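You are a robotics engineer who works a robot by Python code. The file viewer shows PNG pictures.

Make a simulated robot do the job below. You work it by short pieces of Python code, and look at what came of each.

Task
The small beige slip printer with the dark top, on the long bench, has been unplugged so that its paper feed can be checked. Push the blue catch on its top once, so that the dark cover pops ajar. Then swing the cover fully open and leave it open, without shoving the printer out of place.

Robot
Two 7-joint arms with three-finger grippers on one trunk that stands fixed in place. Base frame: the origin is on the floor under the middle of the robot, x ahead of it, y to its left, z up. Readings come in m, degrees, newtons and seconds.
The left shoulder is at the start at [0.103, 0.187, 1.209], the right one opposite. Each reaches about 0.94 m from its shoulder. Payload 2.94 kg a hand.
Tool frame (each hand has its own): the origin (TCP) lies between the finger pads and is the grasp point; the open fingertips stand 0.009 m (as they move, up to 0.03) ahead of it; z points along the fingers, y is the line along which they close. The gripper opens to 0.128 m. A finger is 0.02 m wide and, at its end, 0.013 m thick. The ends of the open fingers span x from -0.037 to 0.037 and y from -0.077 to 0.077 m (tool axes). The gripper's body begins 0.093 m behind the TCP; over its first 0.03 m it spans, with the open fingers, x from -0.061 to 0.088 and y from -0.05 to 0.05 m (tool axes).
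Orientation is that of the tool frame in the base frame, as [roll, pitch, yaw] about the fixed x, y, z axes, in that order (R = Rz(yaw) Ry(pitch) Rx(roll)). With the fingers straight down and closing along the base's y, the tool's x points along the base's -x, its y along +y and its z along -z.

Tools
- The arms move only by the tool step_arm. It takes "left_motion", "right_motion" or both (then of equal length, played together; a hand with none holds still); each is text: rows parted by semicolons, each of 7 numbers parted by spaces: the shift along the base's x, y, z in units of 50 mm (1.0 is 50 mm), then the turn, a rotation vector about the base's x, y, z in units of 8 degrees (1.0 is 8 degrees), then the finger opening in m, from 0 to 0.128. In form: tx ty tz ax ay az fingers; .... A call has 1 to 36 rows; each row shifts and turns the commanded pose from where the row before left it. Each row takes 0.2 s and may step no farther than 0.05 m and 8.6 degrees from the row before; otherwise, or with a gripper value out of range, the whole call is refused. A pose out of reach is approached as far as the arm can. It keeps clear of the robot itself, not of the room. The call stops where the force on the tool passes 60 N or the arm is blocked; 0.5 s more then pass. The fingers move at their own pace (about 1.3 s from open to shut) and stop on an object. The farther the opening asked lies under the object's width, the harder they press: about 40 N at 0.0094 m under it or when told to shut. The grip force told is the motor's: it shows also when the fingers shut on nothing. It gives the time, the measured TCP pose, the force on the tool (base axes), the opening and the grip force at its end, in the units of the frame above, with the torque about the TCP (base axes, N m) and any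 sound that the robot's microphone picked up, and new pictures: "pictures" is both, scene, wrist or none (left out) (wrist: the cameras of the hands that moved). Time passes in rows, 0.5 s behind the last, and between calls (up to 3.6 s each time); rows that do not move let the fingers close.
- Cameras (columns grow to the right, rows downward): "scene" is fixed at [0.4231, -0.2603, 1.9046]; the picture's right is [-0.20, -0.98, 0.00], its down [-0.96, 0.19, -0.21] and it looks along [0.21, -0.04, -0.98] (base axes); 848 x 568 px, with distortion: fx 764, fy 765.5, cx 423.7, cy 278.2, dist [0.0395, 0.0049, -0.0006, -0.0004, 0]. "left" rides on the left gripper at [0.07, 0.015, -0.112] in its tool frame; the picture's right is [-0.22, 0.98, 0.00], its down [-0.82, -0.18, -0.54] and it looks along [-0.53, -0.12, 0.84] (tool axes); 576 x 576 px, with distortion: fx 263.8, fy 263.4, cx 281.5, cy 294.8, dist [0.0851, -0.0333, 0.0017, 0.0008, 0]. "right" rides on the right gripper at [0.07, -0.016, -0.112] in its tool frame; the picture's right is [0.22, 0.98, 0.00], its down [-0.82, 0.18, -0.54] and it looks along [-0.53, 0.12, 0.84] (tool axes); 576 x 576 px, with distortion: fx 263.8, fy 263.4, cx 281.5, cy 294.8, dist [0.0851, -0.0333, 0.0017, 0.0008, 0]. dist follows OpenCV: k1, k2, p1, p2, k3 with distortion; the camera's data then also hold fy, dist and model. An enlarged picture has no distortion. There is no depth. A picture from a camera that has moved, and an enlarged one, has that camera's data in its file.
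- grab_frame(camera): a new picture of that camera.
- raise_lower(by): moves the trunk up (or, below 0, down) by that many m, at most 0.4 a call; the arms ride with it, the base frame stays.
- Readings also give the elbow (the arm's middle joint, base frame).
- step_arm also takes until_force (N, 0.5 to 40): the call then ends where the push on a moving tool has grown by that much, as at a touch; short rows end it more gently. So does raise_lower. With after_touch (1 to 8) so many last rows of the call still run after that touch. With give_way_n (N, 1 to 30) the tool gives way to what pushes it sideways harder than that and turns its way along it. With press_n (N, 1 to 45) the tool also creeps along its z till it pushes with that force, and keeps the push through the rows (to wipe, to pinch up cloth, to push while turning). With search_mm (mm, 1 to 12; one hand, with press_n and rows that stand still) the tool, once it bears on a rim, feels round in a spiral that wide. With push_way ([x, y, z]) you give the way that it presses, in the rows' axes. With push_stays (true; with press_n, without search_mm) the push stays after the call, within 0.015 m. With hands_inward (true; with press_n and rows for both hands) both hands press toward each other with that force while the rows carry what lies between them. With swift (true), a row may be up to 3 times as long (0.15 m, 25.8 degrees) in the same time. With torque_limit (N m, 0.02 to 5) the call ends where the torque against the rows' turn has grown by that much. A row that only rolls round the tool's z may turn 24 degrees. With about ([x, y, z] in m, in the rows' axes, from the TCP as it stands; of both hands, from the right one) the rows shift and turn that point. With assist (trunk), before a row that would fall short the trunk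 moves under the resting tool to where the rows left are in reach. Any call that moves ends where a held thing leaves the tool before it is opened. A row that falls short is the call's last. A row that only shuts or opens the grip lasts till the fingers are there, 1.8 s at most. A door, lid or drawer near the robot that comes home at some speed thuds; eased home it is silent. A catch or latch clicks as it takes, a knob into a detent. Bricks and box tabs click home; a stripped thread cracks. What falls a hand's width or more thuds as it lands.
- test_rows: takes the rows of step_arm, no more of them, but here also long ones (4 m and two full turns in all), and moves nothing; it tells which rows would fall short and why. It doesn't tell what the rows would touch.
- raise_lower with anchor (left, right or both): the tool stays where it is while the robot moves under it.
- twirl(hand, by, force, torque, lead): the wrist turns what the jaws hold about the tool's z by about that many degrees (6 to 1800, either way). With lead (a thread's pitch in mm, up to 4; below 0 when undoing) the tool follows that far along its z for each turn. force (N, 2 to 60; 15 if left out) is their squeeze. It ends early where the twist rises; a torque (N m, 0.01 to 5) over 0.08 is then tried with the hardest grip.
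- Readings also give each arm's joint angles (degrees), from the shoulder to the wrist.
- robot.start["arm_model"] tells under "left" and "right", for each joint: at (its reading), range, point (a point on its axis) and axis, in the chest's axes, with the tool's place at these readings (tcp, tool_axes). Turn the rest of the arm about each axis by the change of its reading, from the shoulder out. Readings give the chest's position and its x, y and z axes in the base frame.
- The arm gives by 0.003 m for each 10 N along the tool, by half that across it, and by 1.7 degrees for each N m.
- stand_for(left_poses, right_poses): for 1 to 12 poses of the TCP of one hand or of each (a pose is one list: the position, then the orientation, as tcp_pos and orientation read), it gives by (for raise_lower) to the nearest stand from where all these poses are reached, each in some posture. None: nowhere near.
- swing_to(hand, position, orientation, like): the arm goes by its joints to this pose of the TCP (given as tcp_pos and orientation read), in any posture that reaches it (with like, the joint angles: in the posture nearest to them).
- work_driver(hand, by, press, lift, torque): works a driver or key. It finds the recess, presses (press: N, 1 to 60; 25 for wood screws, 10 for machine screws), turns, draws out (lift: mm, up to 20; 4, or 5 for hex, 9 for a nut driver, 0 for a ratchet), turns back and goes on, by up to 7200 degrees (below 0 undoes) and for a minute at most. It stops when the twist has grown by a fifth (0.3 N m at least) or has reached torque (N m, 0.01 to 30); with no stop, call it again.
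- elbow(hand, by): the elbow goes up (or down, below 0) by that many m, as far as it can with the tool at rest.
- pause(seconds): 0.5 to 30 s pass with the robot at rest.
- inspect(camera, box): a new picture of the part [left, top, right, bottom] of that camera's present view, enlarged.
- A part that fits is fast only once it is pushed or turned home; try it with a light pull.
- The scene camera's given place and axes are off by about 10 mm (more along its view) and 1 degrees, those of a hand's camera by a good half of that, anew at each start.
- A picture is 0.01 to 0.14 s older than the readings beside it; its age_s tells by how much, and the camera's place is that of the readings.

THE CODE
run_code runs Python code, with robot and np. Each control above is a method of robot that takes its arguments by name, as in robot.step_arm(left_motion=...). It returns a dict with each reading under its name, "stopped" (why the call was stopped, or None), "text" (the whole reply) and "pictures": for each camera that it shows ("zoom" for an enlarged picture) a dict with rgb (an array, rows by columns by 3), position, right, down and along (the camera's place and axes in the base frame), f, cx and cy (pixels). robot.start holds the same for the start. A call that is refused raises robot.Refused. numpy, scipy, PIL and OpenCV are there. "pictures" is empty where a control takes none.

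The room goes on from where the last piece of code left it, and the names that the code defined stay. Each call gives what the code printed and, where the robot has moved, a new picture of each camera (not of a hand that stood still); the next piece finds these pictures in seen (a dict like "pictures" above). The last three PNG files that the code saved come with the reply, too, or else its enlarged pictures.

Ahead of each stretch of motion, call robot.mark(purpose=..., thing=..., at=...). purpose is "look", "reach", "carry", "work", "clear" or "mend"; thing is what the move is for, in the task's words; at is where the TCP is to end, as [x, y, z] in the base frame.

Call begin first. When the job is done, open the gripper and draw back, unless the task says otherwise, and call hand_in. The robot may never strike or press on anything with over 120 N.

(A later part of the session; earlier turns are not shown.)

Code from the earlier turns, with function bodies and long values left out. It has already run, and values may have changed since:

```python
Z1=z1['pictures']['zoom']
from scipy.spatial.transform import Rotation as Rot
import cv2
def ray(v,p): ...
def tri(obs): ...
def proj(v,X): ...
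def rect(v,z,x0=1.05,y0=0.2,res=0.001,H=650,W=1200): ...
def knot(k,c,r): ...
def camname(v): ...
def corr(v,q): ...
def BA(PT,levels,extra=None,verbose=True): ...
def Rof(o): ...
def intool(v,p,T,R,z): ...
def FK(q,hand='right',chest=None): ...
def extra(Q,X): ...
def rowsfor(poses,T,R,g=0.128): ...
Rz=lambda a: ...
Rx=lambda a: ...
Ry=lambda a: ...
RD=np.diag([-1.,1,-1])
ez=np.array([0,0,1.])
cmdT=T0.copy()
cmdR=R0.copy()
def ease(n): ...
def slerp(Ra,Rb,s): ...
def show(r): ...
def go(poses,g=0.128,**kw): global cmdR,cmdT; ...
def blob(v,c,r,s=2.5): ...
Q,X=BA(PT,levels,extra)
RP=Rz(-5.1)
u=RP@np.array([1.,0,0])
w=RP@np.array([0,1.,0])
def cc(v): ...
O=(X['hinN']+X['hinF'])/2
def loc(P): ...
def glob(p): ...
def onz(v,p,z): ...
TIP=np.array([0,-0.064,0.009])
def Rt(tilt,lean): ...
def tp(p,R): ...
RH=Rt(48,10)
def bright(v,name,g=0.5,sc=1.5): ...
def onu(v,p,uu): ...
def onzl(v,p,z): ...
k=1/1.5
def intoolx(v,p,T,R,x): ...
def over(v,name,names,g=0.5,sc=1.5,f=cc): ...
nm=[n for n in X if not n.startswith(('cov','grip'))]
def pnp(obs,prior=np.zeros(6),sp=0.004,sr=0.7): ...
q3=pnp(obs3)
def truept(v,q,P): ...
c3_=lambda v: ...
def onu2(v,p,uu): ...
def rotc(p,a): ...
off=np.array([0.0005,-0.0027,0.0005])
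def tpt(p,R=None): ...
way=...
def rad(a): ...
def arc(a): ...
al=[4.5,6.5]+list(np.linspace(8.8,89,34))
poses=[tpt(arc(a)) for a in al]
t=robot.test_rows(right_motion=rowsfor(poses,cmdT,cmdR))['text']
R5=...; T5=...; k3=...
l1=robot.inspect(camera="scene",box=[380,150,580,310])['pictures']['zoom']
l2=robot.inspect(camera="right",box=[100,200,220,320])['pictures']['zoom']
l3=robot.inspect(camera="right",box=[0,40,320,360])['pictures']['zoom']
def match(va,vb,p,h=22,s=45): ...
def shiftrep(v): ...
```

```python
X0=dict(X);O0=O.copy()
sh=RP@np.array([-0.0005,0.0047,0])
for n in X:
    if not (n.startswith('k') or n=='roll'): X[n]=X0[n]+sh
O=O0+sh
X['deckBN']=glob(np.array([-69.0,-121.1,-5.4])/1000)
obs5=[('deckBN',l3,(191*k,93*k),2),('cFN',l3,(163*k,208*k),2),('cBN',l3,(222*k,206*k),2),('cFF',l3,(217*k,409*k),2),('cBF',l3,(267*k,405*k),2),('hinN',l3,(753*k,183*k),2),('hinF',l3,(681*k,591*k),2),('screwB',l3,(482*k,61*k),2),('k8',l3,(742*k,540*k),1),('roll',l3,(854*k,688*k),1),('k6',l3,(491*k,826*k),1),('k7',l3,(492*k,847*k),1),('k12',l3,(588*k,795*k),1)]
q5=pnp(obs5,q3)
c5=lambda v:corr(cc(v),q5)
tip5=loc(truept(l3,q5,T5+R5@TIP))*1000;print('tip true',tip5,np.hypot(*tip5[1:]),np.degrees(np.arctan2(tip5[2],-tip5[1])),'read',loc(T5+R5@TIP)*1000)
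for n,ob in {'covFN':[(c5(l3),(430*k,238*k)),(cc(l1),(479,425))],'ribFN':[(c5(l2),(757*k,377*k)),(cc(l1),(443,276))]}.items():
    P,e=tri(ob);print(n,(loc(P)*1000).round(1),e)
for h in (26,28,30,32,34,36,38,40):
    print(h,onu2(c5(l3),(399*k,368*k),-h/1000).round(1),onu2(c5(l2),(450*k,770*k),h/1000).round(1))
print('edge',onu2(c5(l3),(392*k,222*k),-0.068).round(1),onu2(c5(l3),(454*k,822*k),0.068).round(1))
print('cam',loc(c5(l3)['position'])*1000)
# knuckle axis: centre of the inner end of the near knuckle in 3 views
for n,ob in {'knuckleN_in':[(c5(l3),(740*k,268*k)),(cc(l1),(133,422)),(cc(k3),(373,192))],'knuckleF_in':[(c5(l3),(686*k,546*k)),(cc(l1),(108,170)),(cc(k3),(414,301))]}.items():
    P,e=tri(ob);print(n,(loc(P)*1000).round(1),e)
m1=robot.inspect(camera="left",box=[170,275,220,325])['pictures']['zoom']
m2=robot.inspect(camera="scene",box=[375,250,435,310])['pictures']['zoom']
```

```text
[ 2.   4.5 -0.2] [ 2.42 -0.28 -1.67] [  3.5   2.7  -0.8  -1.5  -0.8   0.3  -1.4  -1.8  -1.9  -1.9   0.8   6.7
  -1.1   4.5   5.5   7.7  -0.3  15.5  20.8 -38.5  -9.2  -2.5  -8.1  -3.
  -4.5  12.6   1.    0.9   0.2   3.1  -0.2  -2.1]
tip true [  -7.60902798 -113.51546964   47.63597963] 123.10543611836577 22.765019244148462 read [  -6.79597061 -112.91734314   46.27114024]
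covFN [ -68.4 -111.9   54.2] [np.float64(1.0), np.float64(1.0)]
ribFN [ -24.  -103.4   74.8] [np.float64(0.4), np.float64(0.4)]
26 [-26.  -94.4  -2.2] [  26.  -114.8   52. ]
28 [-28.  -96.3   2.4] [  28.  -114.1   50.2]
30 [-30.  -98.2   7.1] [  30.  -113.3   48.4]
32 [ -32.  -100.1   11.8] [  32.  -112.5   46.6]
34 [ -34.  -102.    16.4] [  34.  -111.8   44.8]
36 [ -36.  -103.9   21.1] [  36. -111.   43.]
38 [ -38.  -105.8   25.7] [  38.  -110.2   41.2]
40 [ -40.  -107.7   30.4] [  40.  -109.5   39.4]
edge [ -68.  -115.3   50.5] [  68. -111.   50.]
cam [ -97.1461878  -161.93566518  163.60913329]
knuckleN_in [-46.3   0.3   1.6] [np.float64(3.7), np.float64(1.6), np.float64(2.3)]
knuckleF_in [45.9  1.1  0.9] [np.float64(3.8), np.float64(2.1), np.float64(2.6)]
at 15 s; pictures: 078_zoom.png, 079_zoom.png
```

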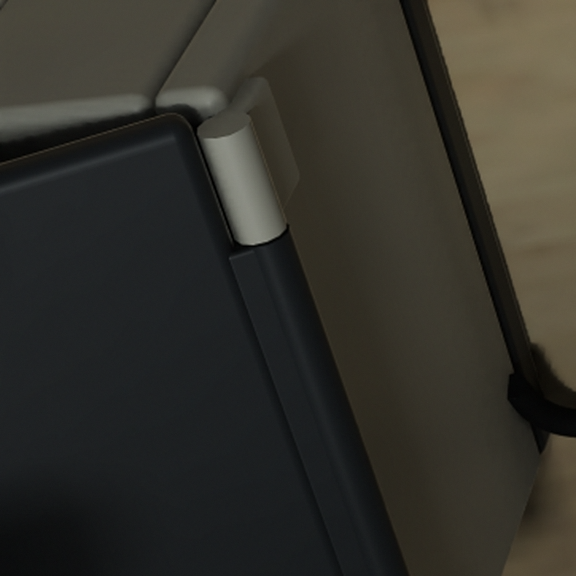

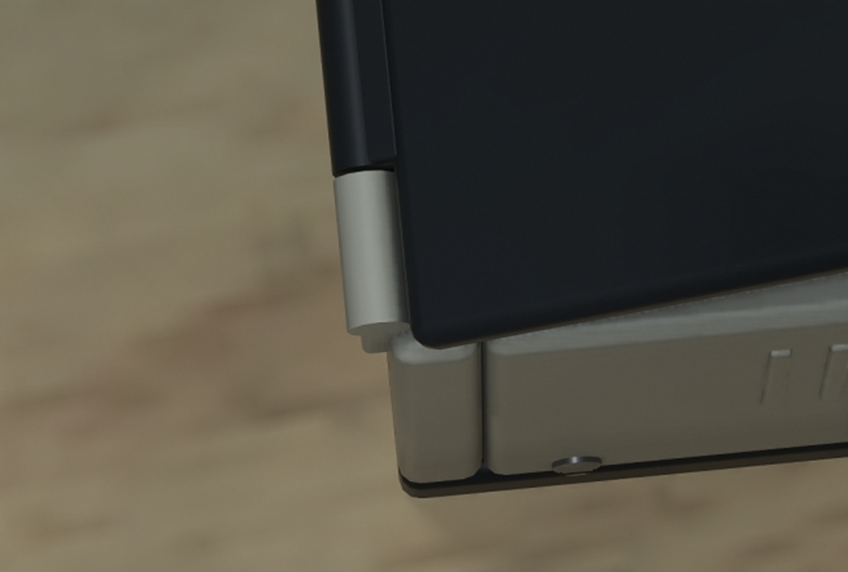

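```python
q5=pnp([o for o in obs5 if o[0] not in('k8','k12')],q3)
tip5=loc(truept(l3,q5,T5+R5@TIP))*1000;print('tip true',tip5,np.hypot(*tip5[1:]),np.degrees(np.arctan2(tip5[2],-tip5[1])),'read',loc(T5+R5@TIP)*1000)
for n,ob in {'covFN':[(c5(l3),(430*k,238*k)),(cc(l1),(479,425))],'ribFN':[(c5(l2),(757*k,377*k)),(cc(l1),(443,276))],'axis':[(cc(m1),(223,126)),(cc(m2),(378,330))]}.items():
    P,e=tri(ob);print(n,(loc(P)*1000).round(1),e)
for h in (36,38,40,42,44,46):
    print(h,onu2(c5(l3),(399*k,368*k),-h/1000).round(1),onu2(c5(l2),(450*k,770*k),h/1000).round(1))
print('edge',onu2(c5(l3),(392*k,222*k),-0.068).round(1),onu2(c5(l3),(454*k,822*k),0.068).round(1))
print('cam',loc(c5(l3)['position'])*1000)
for tmax in (60,70,80,90):
    poses=[]
    for a in np.linspace(26,110,22):
        tl=min(tmax,48+(a-22)*(tmax-48)/68)
        poses.append(tpt((-6,-122*np.cos(np.radians(a)),122*np.sin(np.radians(a))),Rt(tl,10)))
    print(tmax,robot.test_rows(right_motion=rowsfor(poses,cmdT,cmdR))['text'])
```

```text
[3.  6.9 0.7] [ 3.58 -0.35 -1.91] [  4.8   3.8  -0.8  -2.7  -0.8  -0.4  -2.3  -2.8  -2.7  -2.6   0.6  10.
  -1.5   7.1   6.7  12.   20.6 -30.7 -11.    4.4 -10.    4.1   1.2   1.5
   0.5   4.7  -0.3  -2.4]
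tip true [  -7.61758938 -112.86596195   47.91737354] 122.6164754619173 23.003705607636817 read [  -6.79597061 -112.91734314   46.27114024]
covFN [ -68.3 -111.8   54.6] [np.float64(1.1), np.float64(1.1)]
ribFN [ -24.4 -103.2   75.9] [np.float64(0.4), np.float64(0.4)]
axis [-65.1   0.2   0.2] [np.float64(0.2), np.float64(0.2)]
36 [ -36.  -103.5   20.5] [  36.  -109.7   42.6]
38 [ -38.  -105.4   25.4] [  38.  -108.9   40.7]
40 [ -40.  -107.4   30.3] [  40.  -108.1   38.9]
42 [ -42.  -109.4   35.2] [  42.  -107.3   37. ]
44 [ -44.  -111.3   40.1] [  44.  -106.5   35.1]
46 [ -46.  -113.3   45. ] [  46.  -105.7   33.3]
edge [ -68.  -115.6   51.7] [  68.  -109.2   49.3]
cam [ -95.03129963 -161.62817359  165.35818952]
60 every row is in reach
70 right hand would fall short: row 12, 14, 16 (row 12: joint 1, 5 at its end (1 is at the shoulder); short by 0.005 m and 2.0 degrees; another posture of the arm reaches the last pose; with assist the robot looks for a place from which the rows are in reach)
80 right hand would fall short: row 7, 9, 14, 15, 16, 17 (row 7: joint 1, 5 at its end (1 is at the shoulder); short by 0.005 m and 2.0 degrees; another posture of the arm reaches the last pose; with assist the robot looks for a place from which the rows are in reach)
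90 right hand would fall short: row 5, 6, 7, 8, 10, 12, 13, 14, 15, 16, 17 (row 5: joint 1, 5 at its end (1 is at the shoulder); short by 0.007 m and 3.0 degrees; another posture of the arm reaches the last pose; with assist the robot looks for a place from which the rows are in reach)
at 15 s; pictures: scene
```

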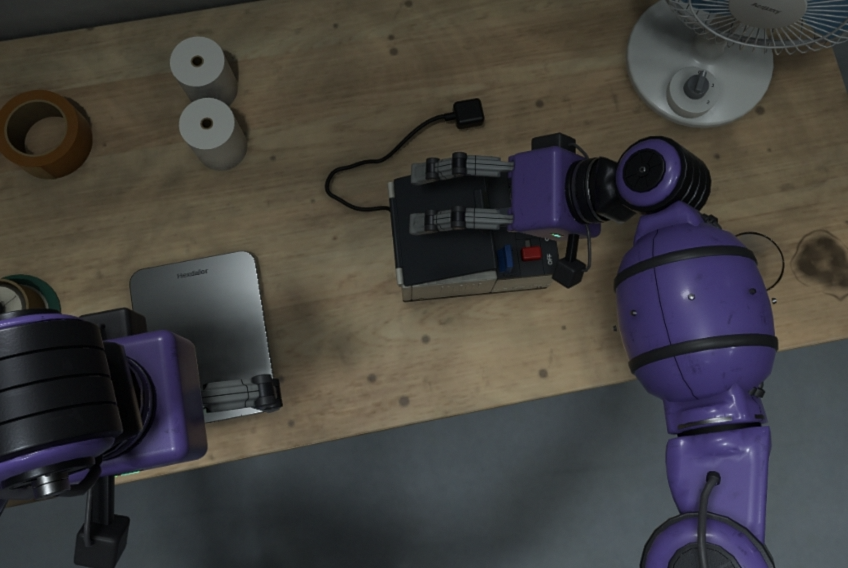

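```python
q5=pnp([o for o in obs5 if o[0] not in('roll',)],q3)
tip5=loc(truept(l3,q5,T5+R5@TIP))*1000;print('tip true',tip5,np.hypot(*tip5[1:]),np.degrees(np.arctan2(tip5[2],-tip5[1])),'read',loc(T5+R5@TIP)*1000)
for n,ob in {'covFN':[(c5(l3),(430*k,238*k)),(cc(l1),(479,425))],'ribFN':[(c5(l2),(757*k,377*k)),(cc(l1),(443,276))]}.items():
    P,e=tri(ob);p=loc(P)*1000;print(n,p.round(1),e,np.hypot(*p[1:]),np.degrees(np.arctan2(p[2],-p[1])))
for h in (38,40,42,44,46,48):
    print(h,onu2(c5(l3),(399*k,368*k),-h/1000).round(1),onu2(c5(l2),(450*k,770*k),h/1000).round(1))
print('edge',onu2(c5(l3),(392*k,222*k),-0.068).round(1),onu2(c5(l3),(454*k,822*k),0.068).round(1))
print('cam',loc(c5(l3)['position'])*1000)
```

```text
[-5.6  2.5  1.8] [0.85 0.2  1.21] [-1.3  0.3 -0.9 -0.9 -0.4  0.1  1.8  1.4  1.5  0.4  0.  -2.3  1.7  0.5
 -1.2  0.3 -1.5  3.8 -1.6 -4.5  0.1 -5.2  1.9  6.8 -0.9  0.4  0.8  0.8
  0.5  2. ]
tip true [  -5.29333814 -114.7749895    41.86082555] 122.17048305957464 20.03796434989638 read [  -6.79597061 -112.91734314   46.27114024]
covFN [ -67.1 -112.4   51.1] [np.float64(1.6), np.float64(1.6)] 123.52158179773905 24.45940396414304
ribFN [ -21.7 -104.6   69.2] [np.float64(0.5), np.float64(0.5)] 125.46318169446977 33.48154014692574
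38 [ -38.  -107.5   26.1] [  38.  -113.7   37.2]
40 [ -40.  -109.5   30.7] [  40.  -112.9   35.4]
42 [ -42.  -111.5   35.2] [  42.  -112.1   33.6]
44 [ -44.  -113.5   39.7] [  44.  -111.4   31.9]
46 [ -46.  -115.5   44.2] [  46.  -110.6   30.1]
48 [ -48.  -117.5   48.8] [  48.  -109.8   28.3]
edge [ -68.  -118.5   53.8] [  68.  -115.7   45.2]
cam [ -95.5307651  -165.26400429  156.39998831]
at 15 s; pictures: none, as the robot has not moved
```

```python
n1=robot.inspect(camera="right",box=[160,200,340,380])['pictures']['zoom']
n2=robot.inspect(camera="right",box=[0,30,300,230])['pictures']['zoom']
nm=[n for n in X if not n.startswith(('cov','grip'))]
over(n1,'n1.png',nm,f=c3_);over(n2,'n2.png',nm,f=c3_)
```

```text
n1.png hinF [455. 287.]
n1.png k6 [110. 668.]
n1.png k7 [116. 703.]
n1.png k8 [557. 204.]
n1.png k12 [289. 648.]
n1.png roll [811. 315.]
n2.png botBN [567. 214.]
n2.png cBF [293. 579.]
n2.png cFF [242. 586.]
n2.png cFN [179. 372.]
n2.png cBN [242. 373.]
n2.png tongueN [224. 311.]
n2.png screwB [523. 210.]
n2.png hinN [810. 339.]
n2.png hinF [733. 776.]
n2.png k8 [795. 726.]
n2.png deckBN [211. 250.]
at 15 s; pictures: n1.png, n2.png
```

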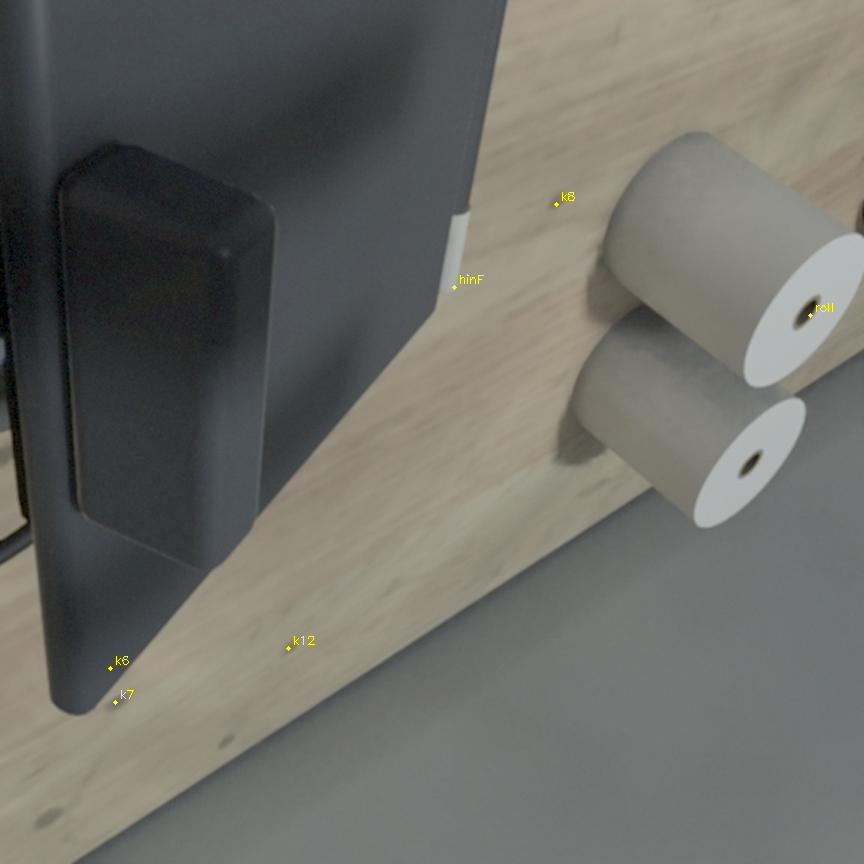

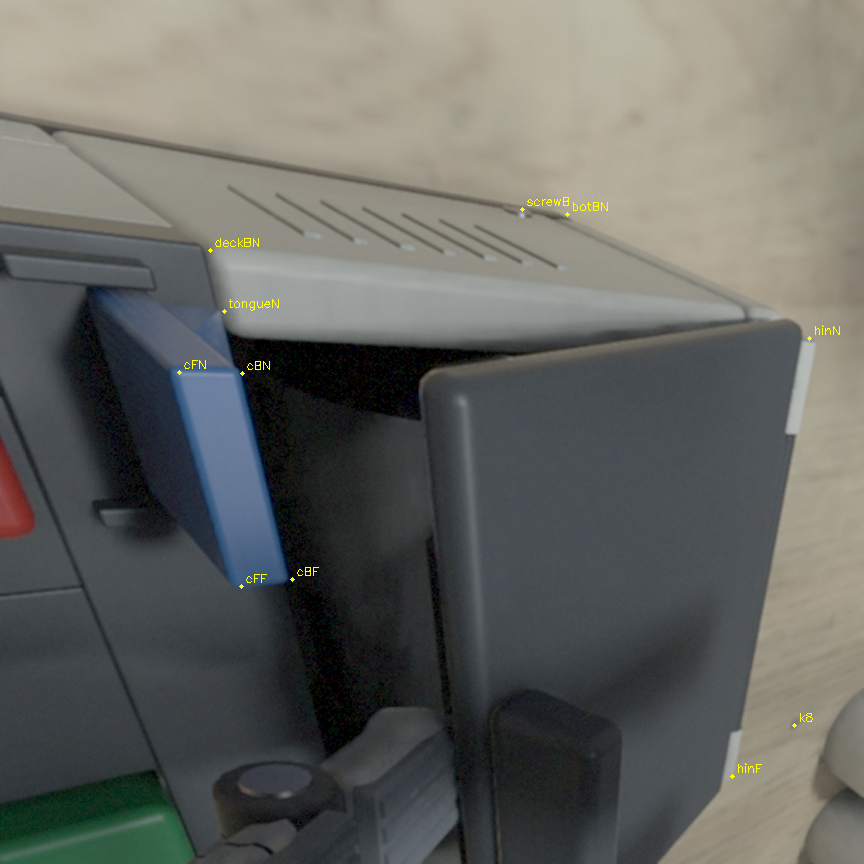

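```python
obs5=[('deckBN',n2,(205*k,245*k),2),('cFN',n2,(176*k,370*k),2),('cBN',n2,(238*k,369*k),2),('cFF',n2,(235*k,586*k),2),('cBF',n2,(288*k,581*k),2),('hinN',n2,(808*k,342*k),2),('hinF',n1,(450*k,291*k),3),('screwB',n2,(518*k,211*k),2),('k8',n1,(555*k,203*k),1),('roll',n1,(807*k,312*k),1.5),('k7',n1,(113*k,704*k),1.5),('k12',n1,(287*k,648*k),1)]
q5=pnp(obs5,q3)
tip5=loc(truept(l3,q5,T5+R5@TIP))*1000;r0=np.hypot(*tip5[1:]);a0=np.degrees(np.arctan2(tip5[2],-tip5[1]));print(tip5,r0,a0)
off=tip5/1000-loc(T5+R5@TIP);print(off)
def Rdel(d): return Rot.from_rotvec(np.radians(d)*u).as_matrix()@R5
def rad(a): return np.interp(a,[a0,32,42,55,120],[r0,r0-0.3,r0-1.2,r0-1.8,r0-1.8])
def dt(a): return -np.interp(a,[a0,42,52,90,120],[0,0,3,28,50])
def arcpose(a): return tpt((tip5[0],-rad(a)*np.cos(np.radians(a)),rad(a)*np.sin(np.radians(a))),Rdel(dt(a)))
al=np.linspace(a0,88,32)[1:]
poses=[arcpose(a) for a in al]
t=robot.test_rows(right_motion=rowsfor(poses,cmdT,cmdR))['text'];print(t)
if t.startswith('every') and 122.5<r0<125.5:
    robot.mark(purpose="work",thing="dark cover",at=poses[-1][0].tolist())
    r6=go(poses,until_force=5)
    T6=np.array(r6['right_tcp_pos']);R6=Rof(r6['right_orientation']);print('read tip',loc(T6+R6@TIP)*1000)
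    o1=robot.inspect(camera="scene",box=[380,150,580,310])['pictures']['zoom'];shiftrep(o1)
    o2=robot.inspect(camera="scene",box=[300,110,560,320])['pictures']['zoom']
    o3=robot.inspect(camera="left",box=[60,230,260,430])['pictures']['zoom']
    o4=robot.inspect(camera="right",box=[0,60,320,380])['pictures']['zoom']
```

```text
[-2.1  0.9 -0.8] [ 0.23 -0.05 -0.1 ] [ 0.2  0.9 -0.8  0.1 -0.3  0.8  0.8 -0.1  0.3 -0.7 -0.2 -1.6  0.5 -1.
  0.4 -0.9 -0.7  0.3  0.6  1.   0.2 -0.2 -0.3  0.1 -0.  -0.   0.1 -0.
  0.2  0.1]
[  -6.68351953 -115.19356643   45.39006229] 123.81363212901978 21.506075073469223
[ 0.00011245 -0.00227622 -0.00088108]
every row is in reach
clock: 22.4
left_tcp_pos: [0.4793, -0.0913, 1.3093]
left_orientation: [-180.0, 0.1, 180.0]
left_wrist_force: [0.6, -0.2, -0.4]
left_torque: [0.0, -0.01, 0.0]
left_finger_gap: 0.128
left_grasp_force: 0.1
left_joint angles: [144.8, 38.5, -60.8, 79.7, -63.6, 115.1, -96.4]
left_elbow: [0.4187, 0.2011, 1.3906]
right_tcp_pos: [0.6773, -0.2403, 1.1575]
right_orientation: [159.2, 9.5, 171.2]
right_wrist_force: [0.2, -0.4, 0.9]
right_torque: [0.02, 0.02, 0.0]
right_finger_gap: 0.1282
right_grasp_force: 0.1
right_joint angles: [-32.5, 140.9, 66.3, 71.6, 132.6, -72.5, 26.9]
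right_elbow: [0.3068, -0.4157, 1.3561]
right joints allow a turn about the tool's z of: [150.0, -200.0]
trunk travel left (down, up): [-0.401, 0.146]
chest position: [0.0557, 0.0006, 1.1925]
chest axes: [[0.8762, 0.0001, -0.482], [-0.0001, 1.0, 0.0001], [0.482, 0.0, 0.8762]]
read tip [ -6.27984984  -3.3860451  124.78679348]
OFF (np.int64(724), np.int64(431)) 0.34 [-17.4 -10.9   0. ]
red (np.int64(575), np.int64(320)) 0.31 [17.5 13.3  0. ]
hinN (np.int64(167), np.int64(405)) 0.71 [15.3 -7.5  0. ]
hinF (np.int64(162), np.int64(95)) 0.68 [ 15.1 -17.5   0. ]
screwB (np.int64(185), np.int64(534)) 0.9 [ 0.4 15.4  0. ]
screwF (np.int64(648), np.int64(446)) 0.31 [15.6 -2.6  0. ]
at 22 s; pictures: scene, right, 090_zoom.png, 091_zoom.png, 092_zoom.png
```

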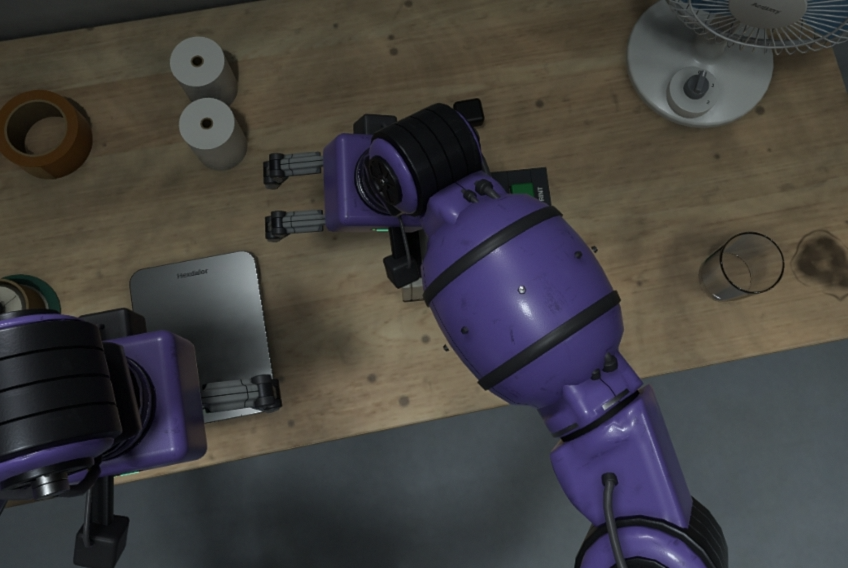

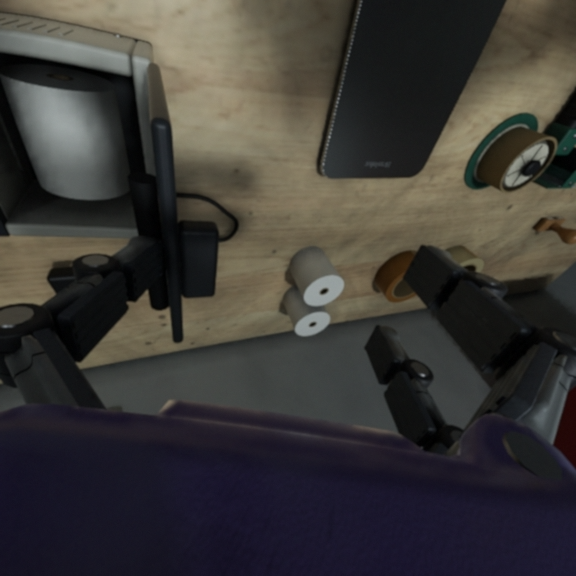

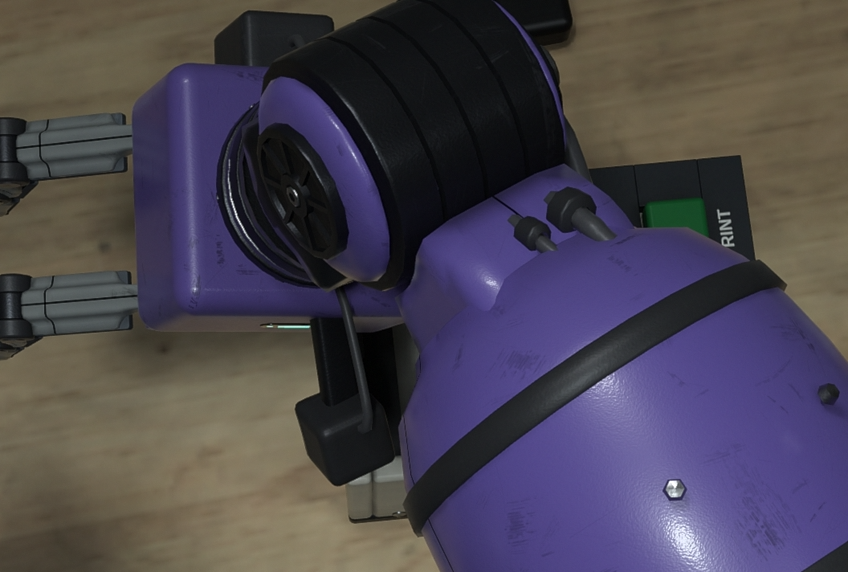

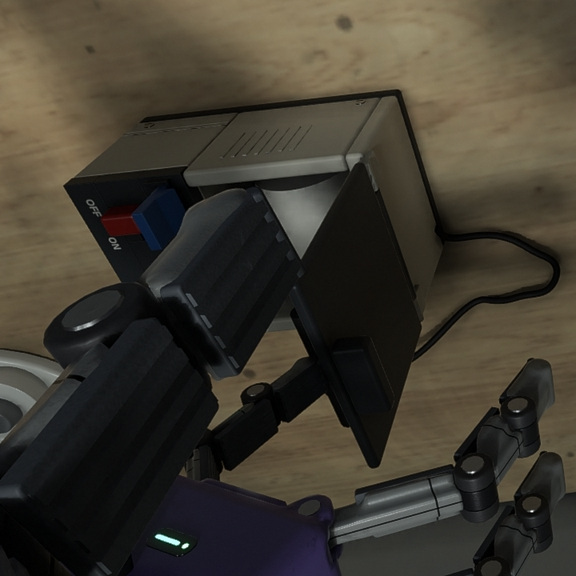

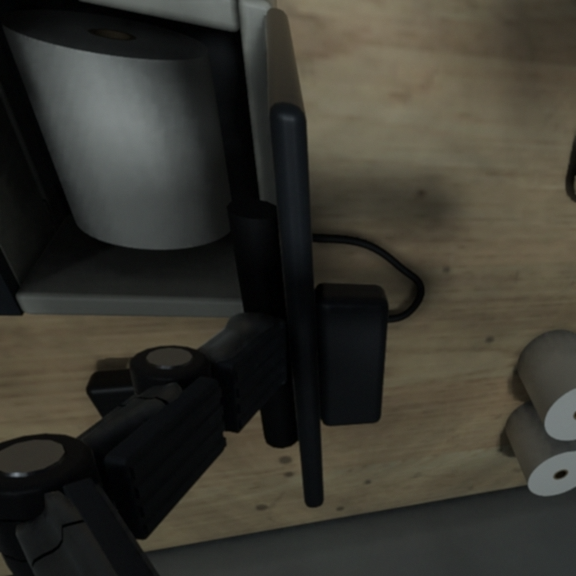

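```python
d88=dt(88);r88=rad(88)
def rad(a): return np.interp(a,[88,105,125],[r88,r88+0.3,r88+1.5])
def dt(a): return np.interp(a,[88,120],[d88,d88-7])
al=np.linspace(88,120,37)[1:]
poses=[arcpose(a) for a in al]
t=robot.test_rows(right_motion=rowsfor(poses,cmdT,cmdR))['text'];print(t)
if t.startswith('every'):
    robot.mark(purpose="work",thing="dark cover",at=arcpose(110)[0].tolist())
    r7=go(poses,until_force=2)
    T7=np.array(r7['right_tcp_pos']);R7=Rof(r7['right_orientation']);p=loc(T7+R7@TIP)*1000;print('read tip',p,np.hypot(*p[1:]),np.degrees(np.arctan2(p[2],-p[1])))
    p3=robot.inspect(camera="left",box=[60,230,260,430])['pictures']['zoom']
    p4=robot.inspect(camera="right",box=[0,60,320,380])['pictures']['zoom']
    bright(p3,'p3.png',0.7,1);bright(p4,'p4.png',0.5)
```

```text
right hand would fall short: row 35 (row 35: joint 2 at its end (1 is at the shoulder); short by 0.003 m and 0.0 degrees; the last pose is in reach with the trunk moved by 0.05 m; with assist the robot looks for a place from which the rows are in reach)
at 22 s; pictures: scene
```

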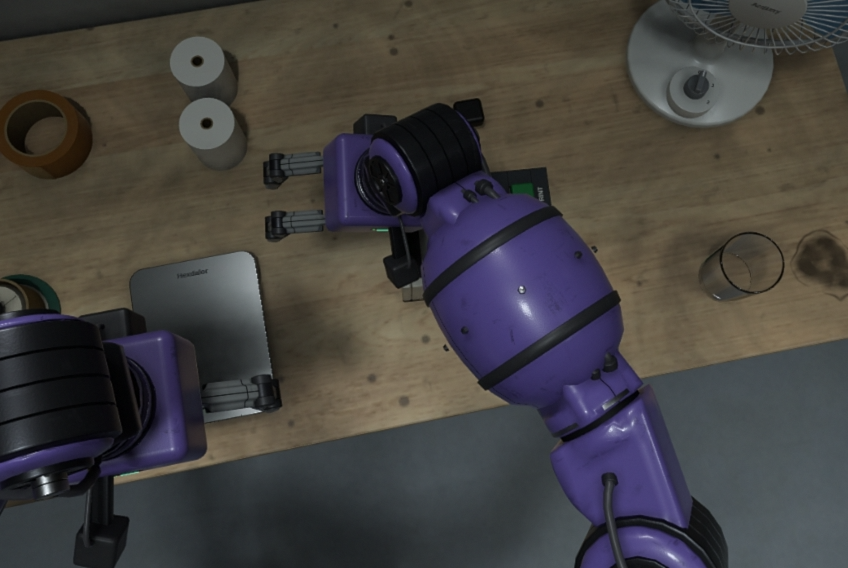

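```python
def dt(a): return np.interp(a,[88,120],[d88,d88-5])
al=np.linspace(88,117,33)[1:]
poses=[arcpose(a) for a in al]
t=robot.test_rows(right_motion=rowsfor(poses,cmdT,cmdR))['text'];print(t)
if t.startswith('every'):
    robot.mark(purpose="work",thing="dark cover",at=arcpose(110)[0].tolist())
    r7=go(poses,until_force=2)
    T7=np.array(r7['right_tcp_pos']);R7=Rof(r7['right_orientation']);p=loc(T7+R7@TIP)*1000;print('read tip',p,np.hypot(*p[1:]),np.degrees(np.arctan2(p[2],-p[1])))
    p3=robot.inspect(camera="left",box=[60,230,260,430])['pictures']['zoom']
    p4=robot.inspect(camera="right",box=[0,60,320,380])['pictures']['zoom']
    bright(p3,'p3.png',0.7,1);bright(p4,'p4.png',0.5)
```

```text
every row is in reach
clock: 26.4
left_tcp_pos: [0.4794, -0.0913, 1.3093]
left_orientation: [-180.0, 0.1, 180.0]
left_wrist_force: [0.1, 0.4, -0.5]
left_torque: [0.01, -0.02, 0.01]
left_finger_gap: 0.128
left_grasp_force: 0.0
left_joint angles: [144.8, 38.5, -60.8, 79.7, -63.6, 115.1, -96.4]
left_elbow: [0.4187, 0.2011, 1.3906]
right_tcp_pos: [0.6807, -0.2079, 1.1519]
right_orientation: [161.7, 9.3, 171.8]
right_wrist_force: [0.1, 0.0, 0.4]
right_torque: [-0.04, 0.03, -0.03]
right_finger_gap: 0.1282
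right_grasp_force: 0.1
right_joint angles: [-31.7, 144.8, 65.4, 72.1, 131.4, -71.8, 30.4]
right_elbow: [0.3172, -0.3989, 1.3604]
right joints allow a turn about the tool's z of: [140.0, -210.0]
trunk travel left (down, up): [-0.401, 0.146]
chest position: [0.0557, 0.0006, 1.1925]
chest axes: [[0.8762, 0.0, -0.482], [0.0, 1.0, 0.0001], [0.482, -0.0001, 0.8762]]
stopped in row 17 (right hand): the force on the tool changed by as much as was asked; the commanded pose now lies on the row's line, as far along as the tool got
read tip [ -5.75931385  27.93161927 121.63611036] 124.80191784465143 102.93277140356918
at 26 s; pictures: scene, right, p3.png, p4.png
```

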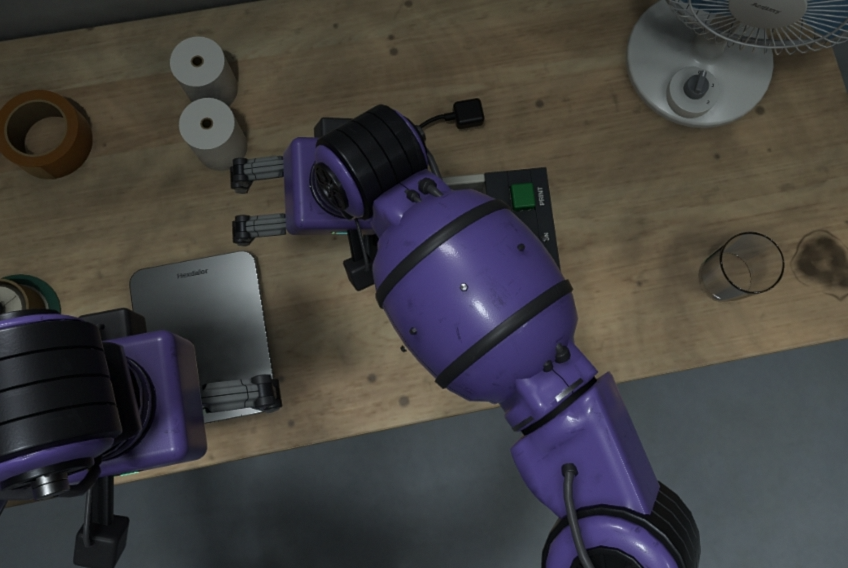

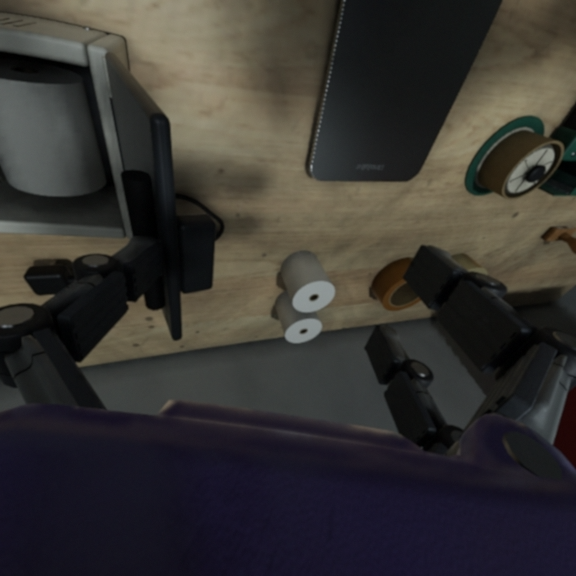

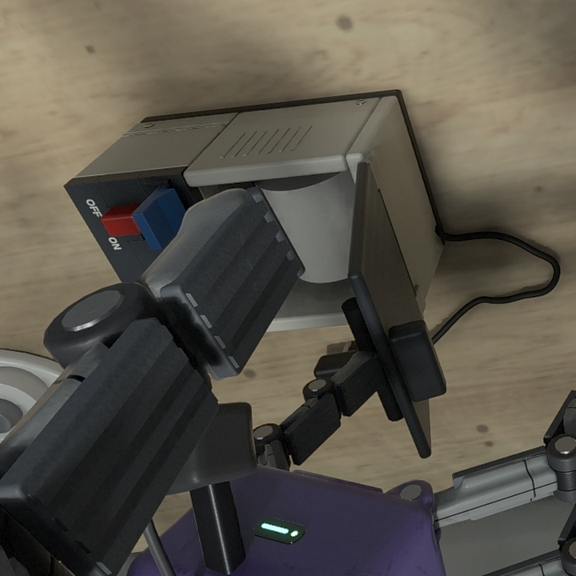

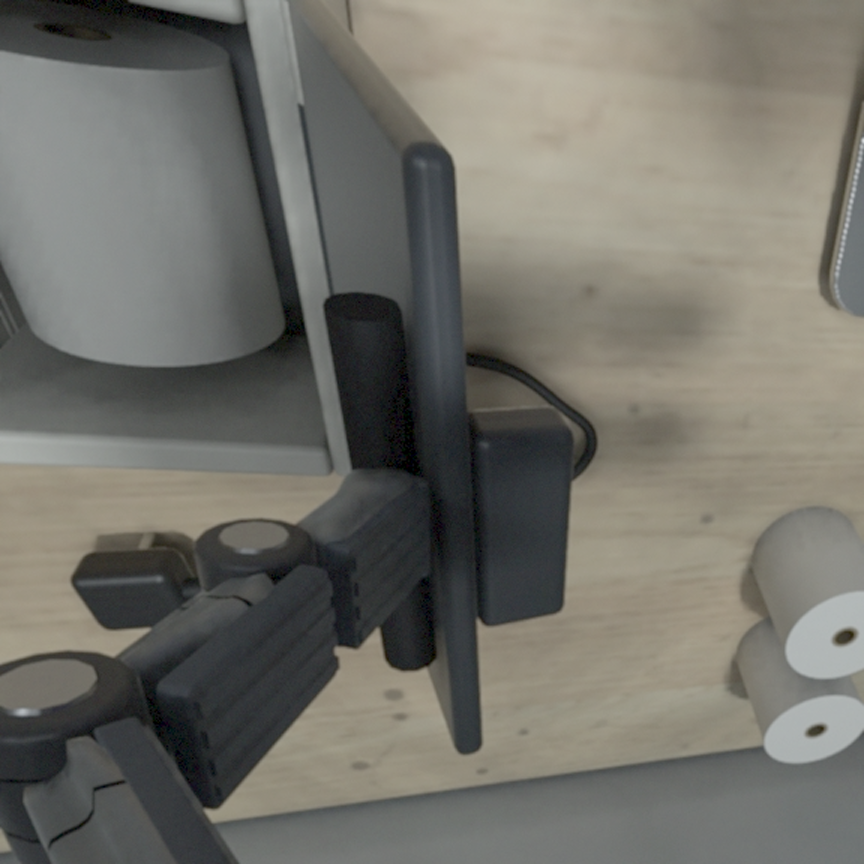

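```python
for n,ob in {'covFN':[(c5(p4),(428*k,152*k)),(cc(p3),(355,275))],'covFF':[(c5(p4),(468*k,748*k)),(cc(p3),(426,454))]}.items():
    P,e=tri(ob);p=loc(P)*1000;print(n,p.round(1),e,np.hypot(*p[1:]),np.degrees(np.arctan2(p[2],-p[1])))
for pp in [(150,122),(362,102),(400,95),(95,210),(440,235)]:
    print(pp,match(k3,p3,pp,h=14,s=10))
r=robot.pause(seconds=1.0);show(r)
```

```text
covFN [-67.1  32.1 118.9] [np.float64(0.8), np.float64(0.8)] 123.1061052244869 105.09533562156771
covFF [ 71.5  30.6 117.2] [np.float64(0.2), np.float64(0.2)] 121.18011977748499 104.63272499861407
(150, 122) ((np.int64(150), np.int64(122)), np.float32(0.9441525))
(362, 102) ((np.int64(362), np.int64(102)), np.float32(0.9893656))
(400, 95) ((np.int64(400), np.int64(95)), np.float32(0.9742036))
(95, 210) ((np.int64(95), np.int64(210)), np.float32(0.9634897))
(440, 235) ((np.int64(440), np.int64(235)), np.float32(0.7792172))
{'stopped': None, 'clock': 27.4, 'right_tcp_pos': [0.6807, -0.2079, 1.1519], 'right_orientation': [161.6, 9.4, 171.7], 'right_wrist_force': [0.8, 0.9, 1.3], 'right_torque': [-0.03, 0.01, 0.0], 'right_finger_gap': 0.1282, 'right_grasp_force': 0.2, 'right_joint angles': [-31.7, 144.8, 65.4, 72.1, 131.5, -71.8, 30.4], 'right_elbow': [0.3172, -0.3989, 1.3604]}
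at 27 s; pictures: scene
```

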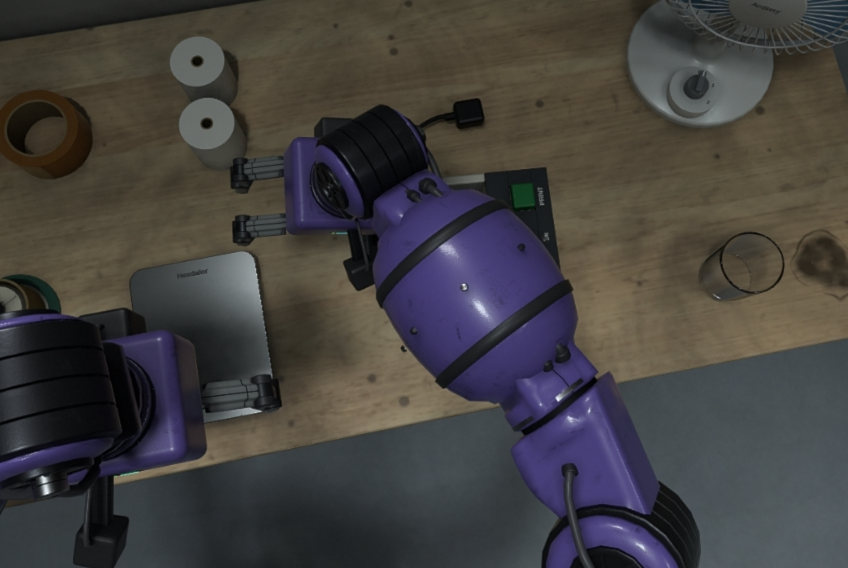

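```python
p7=loc(T7+R7@TIP);ra=np.hypot(*p7[1:]);aa=np.degrees(np.arctan2(p7[2],-p7[1]))
def arc2(d):
    a=np.radians(aa+d);r_=ra+np.interp(d,[0,1.5,14],[0,0.0003,0.0006])
    return tp((p7[0],-r_*np.cos(a),r_*np.sin(a)),Rot.from_rotvec(np.radians(-0.15*d)*u).as_matrix()@R7)
ds=list(np.arange(0.5,3.01,0.5))+list(np.arange(3.7,13,0.7))
poses=[arc2(d) for d in ds]
t=robot.test_rows(right_motion=rowsfor(poses,cmdT,cmdR))['text'];print(t)
if t.startswith('every'):
    robot.mark(purpose="work",thing="dark cover",at=arc2(3)[0].tolist())
    r8=go(poses,until_force=3)
    T8=np.array(r8['right_tcp_pos']);R8=Rof(r8['right_orientation']);p=loc(T8+R8@TIP)*1000;print('read tip',p,np.hypot(*p[1:]),np.degrees(np.arctan2(p[2],-p[1])))
    s3_=robot.inspect(camera="left",box=[60,230,260,430])['pictures']['zoom']
    s4_=robot.inspect(camera="right",box=[0,60,320,380])['pictures']['zoom']
    for pp in [(150,122),(362,102),(400,95),(95,210),(426,450),(355,275)]:
        print(pp,match(p3,s3_,pp,h=14,s=30))
    bright(s3_,'s3.png',0.7,1);bright(s4_,'s4.png',0.5)
```

```text
every row is in reach
clock: 28.7
left_tcp_pos: [0.4794, -0.0914, 1.3092]
left_orientation: [-180.0, 0.1, 180.0]
left_wrist_force: [0.0, 0.2, -0.1]
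left_torque: [0.01, 0.01, 0.0]
left_finger_gap: 0.128
left_grasp_force: 0.1
left_joint angles: [144.8, 38.5, -60.8, 79.7, -63.6, 115.1, -96.4]
left_elbow: [0.4187, 0.2011, 1.3906]
right_tcp_pos: [0.6807, -0.2078, 1.1519]
right_orientation: [161.7, 9.4, 171.8]
right_wrist_force: [0.1, 0.2, 0.0]
right_torque: [-0.03, 0.0, 0.03]
right_finger_gap: 0.1282
right_grasp_force: 0.2
right_joint angles: [-31.7, 144.8, 65.4, 72.1, 131.5, -71.8, 30.4]
right_elbow: [0.3172, -0.3989, 1.3604]
right joints allow a turn about the tool's z of: [140.0, -210.0]
trunk travel left (down, up): [-0.401, 0.146]
chest position: [0.0558, 0.0006, 1.1925]
chest axes: [[0.8761, 0.0001, -0.482], [0.0, 1.0, 0.0001], [0.482, -0.0001, 0.8761]]
stopped in row 4 (right hand): the force on the tool changed by as much as was asked; the commanded pose now lies on the row's line, as far along as the tool got
read tip [ -5.71895274  28.02855607 121.64423146] 124.8315625291376 102.9753010527552
(150, 122) ((np.int64(150), np.int64(122)), np.float32(0.9943966))
(362, 102) ((np.int64(362), np.int64(102)), np.float32(0.99646586))
(400, 95) ((np.int64(400), np.int64(95)), np.float32(0.997967))
(95, 210) ((np.int64(95), np.int64(210)), np.float32(0.997176))
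(426, 450) ((np.int64(426), np.int64(450)), np.float32(0.99790543))
(355, 275) ((np.int64(355), np.int64(275)), np.float32(0.99651855))
at 29 s; pictures: scene, s3.png, s4.png
```

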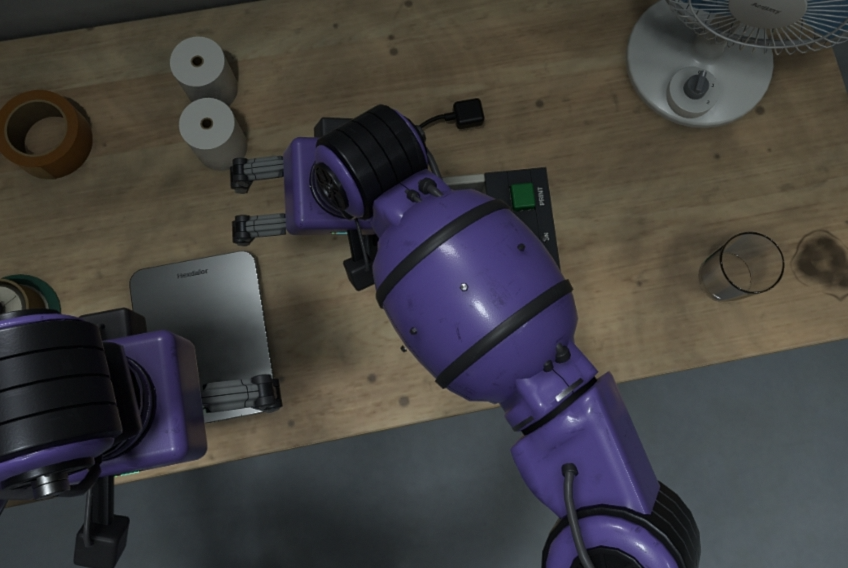

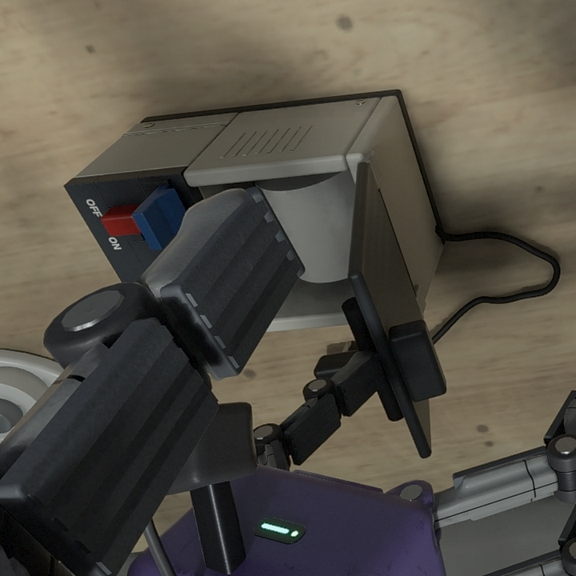

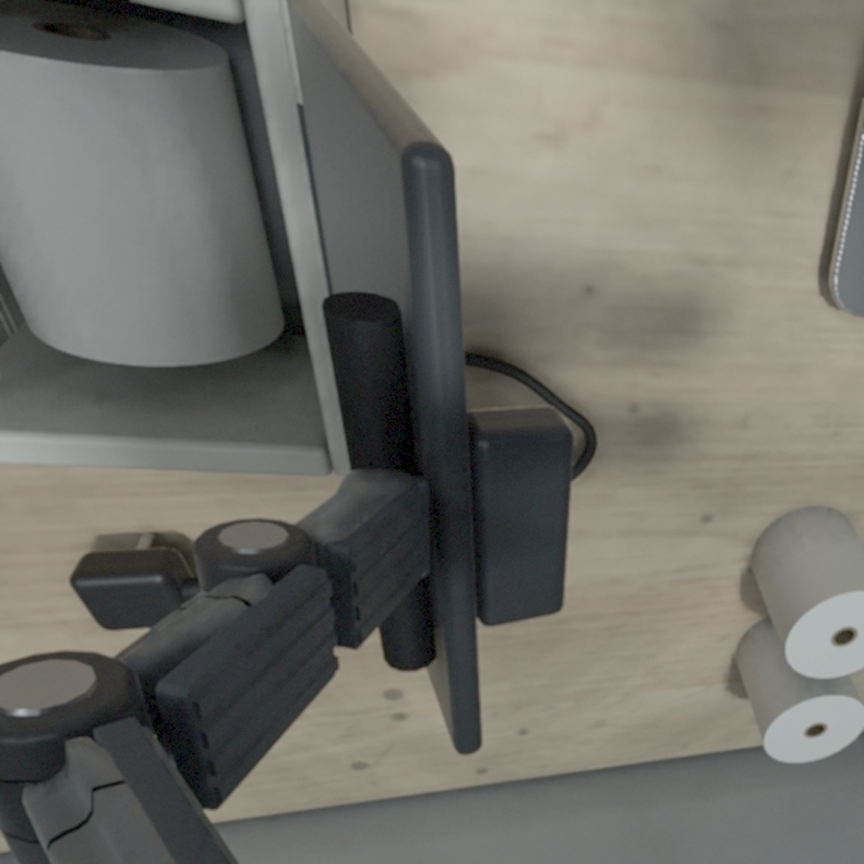

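```python
Ts=cmdT.copy();Rs=cmdR.copy();E=np.array([0.52,-0.43,1.26])
C1=Ts-0.035*w+0.05*ez;C2=Ts-0.07*w+0.11*ez-0.03*u
poses=[((1-s)**3*Ts+3*s*(1-s)**2*C1+3*s*s*(1-s)*C2+s**3*E,slerp(Rs,RP@RD,s*s)) for s in ease(14)]
t=robot.test_rows(right_motion=rowsfor(poses,cmdT,cmdR))['text'];print(t)
if t.startswith('every'):
    robot.mark(purpose="clear",thing="dark cover",at=E.tolist())
    r9=go(poses)
    t1=robot.inspect(camera="scene",box=[380,150,580,310])['pictures']['zoom'];shiftrep(t1)
    t3=robot.inspect(camera="left",box=[60,230,260,430])['pictures']['zoom']
    t4=robot.inspect(camera="right",box=[190,160,450,420])['pictures']['zoom']
    for pp in [(150,122),(362,102),(400,95),(95,210),(426,450),(355,275)]:
        print(pp,match(p3,t3,pp,h=14,s=30))
```

```text
every row is in reach
clock: 31.8
left_tcp_pos: [0.4795, -0.0912, 1.3092]
left_orientation: [-180.0, 0.1, 180.0]
left_wrist_force: [-0.2, -0.3, 0.4]
left_torque: [0.02, 0.0, -0.02]
left_finger_gap: 0.128
left_grasp_force: 0.0
left_joint angles: [144.8, 38.5, -60.8, 79.7, -63.6, 115.1, -96.4]
left_elbow: [0.4187, 0.2011, 1.3906]
right_tcp_pos: [0.5199, -0.4297, 1.2609]
right_orientation: [-180.0, 0.4, 174.8]
right_wrist_force: [0.4, 0.4, -0.1]
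right_torque: [-0.02, -0.01, 0.02]
right_finger_gap: 0.1282
right_grasp_force: 0.0
right_joint angles: [-7.8, 125.2, 58.3, 75.0, 115.5, -110.4, 20.0]
right_elbow: [0.213, -0.484, 1.3644]
right joints allow a turn about the tool's z of: [150.0, -190.0]
trunk travel left (down, up): [-0.401, 0.146]
chest position: [0.0557, 0.0007, 1.1925]
chest axes: [[0.8762, 0.0, -0.482], [0.0, 1.0, 0.0], [0.482, 0.0, 0.8762]]
OFF (np.int64(705), np.int64(342)) 0.59 [15.1 -8.9  0. ]
red (np.int64(578), np.int64(333)) 0.56 [12.8 12.9  0. ]
hinN (np.int64(162), np.int64(437)) 0.93 [ 4.1 -4.6  0. ]
hinF (np.int64(137), np.int64(185)) 0.85 [-17.3  -5.4   0. ]
screwB (np.int64(214), np.int64(531)) 0.95 [0.5 4.5 0. ]
screwF (np.int64(606), np.int64(493)) 0.89 [-0.7 15.7  0. ]
(150, 122) ((np.int64(150), np.int64(122)), np.float32(0.9087159))
(362, 102) ((np.int64(362), np.int64(102)), np.float32(0.9938825))
(400, 95) ((np.int64(400), np.int64(95)), np.float32(0.9988206))
(95, 210) ((np.int64(95), np.int64(210)), np.float32(0.9829041))
(426, 450) ((np.int64(426), np.int64(450)), np.float32(0.99276435))
(355, 275) ((np.int64(355), np.int64(275)), np.float32(0.97943854))
at 32 s; pictures: scene, right, 110_zoom.png, 111_zoom.png, 112_zoom.png
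```

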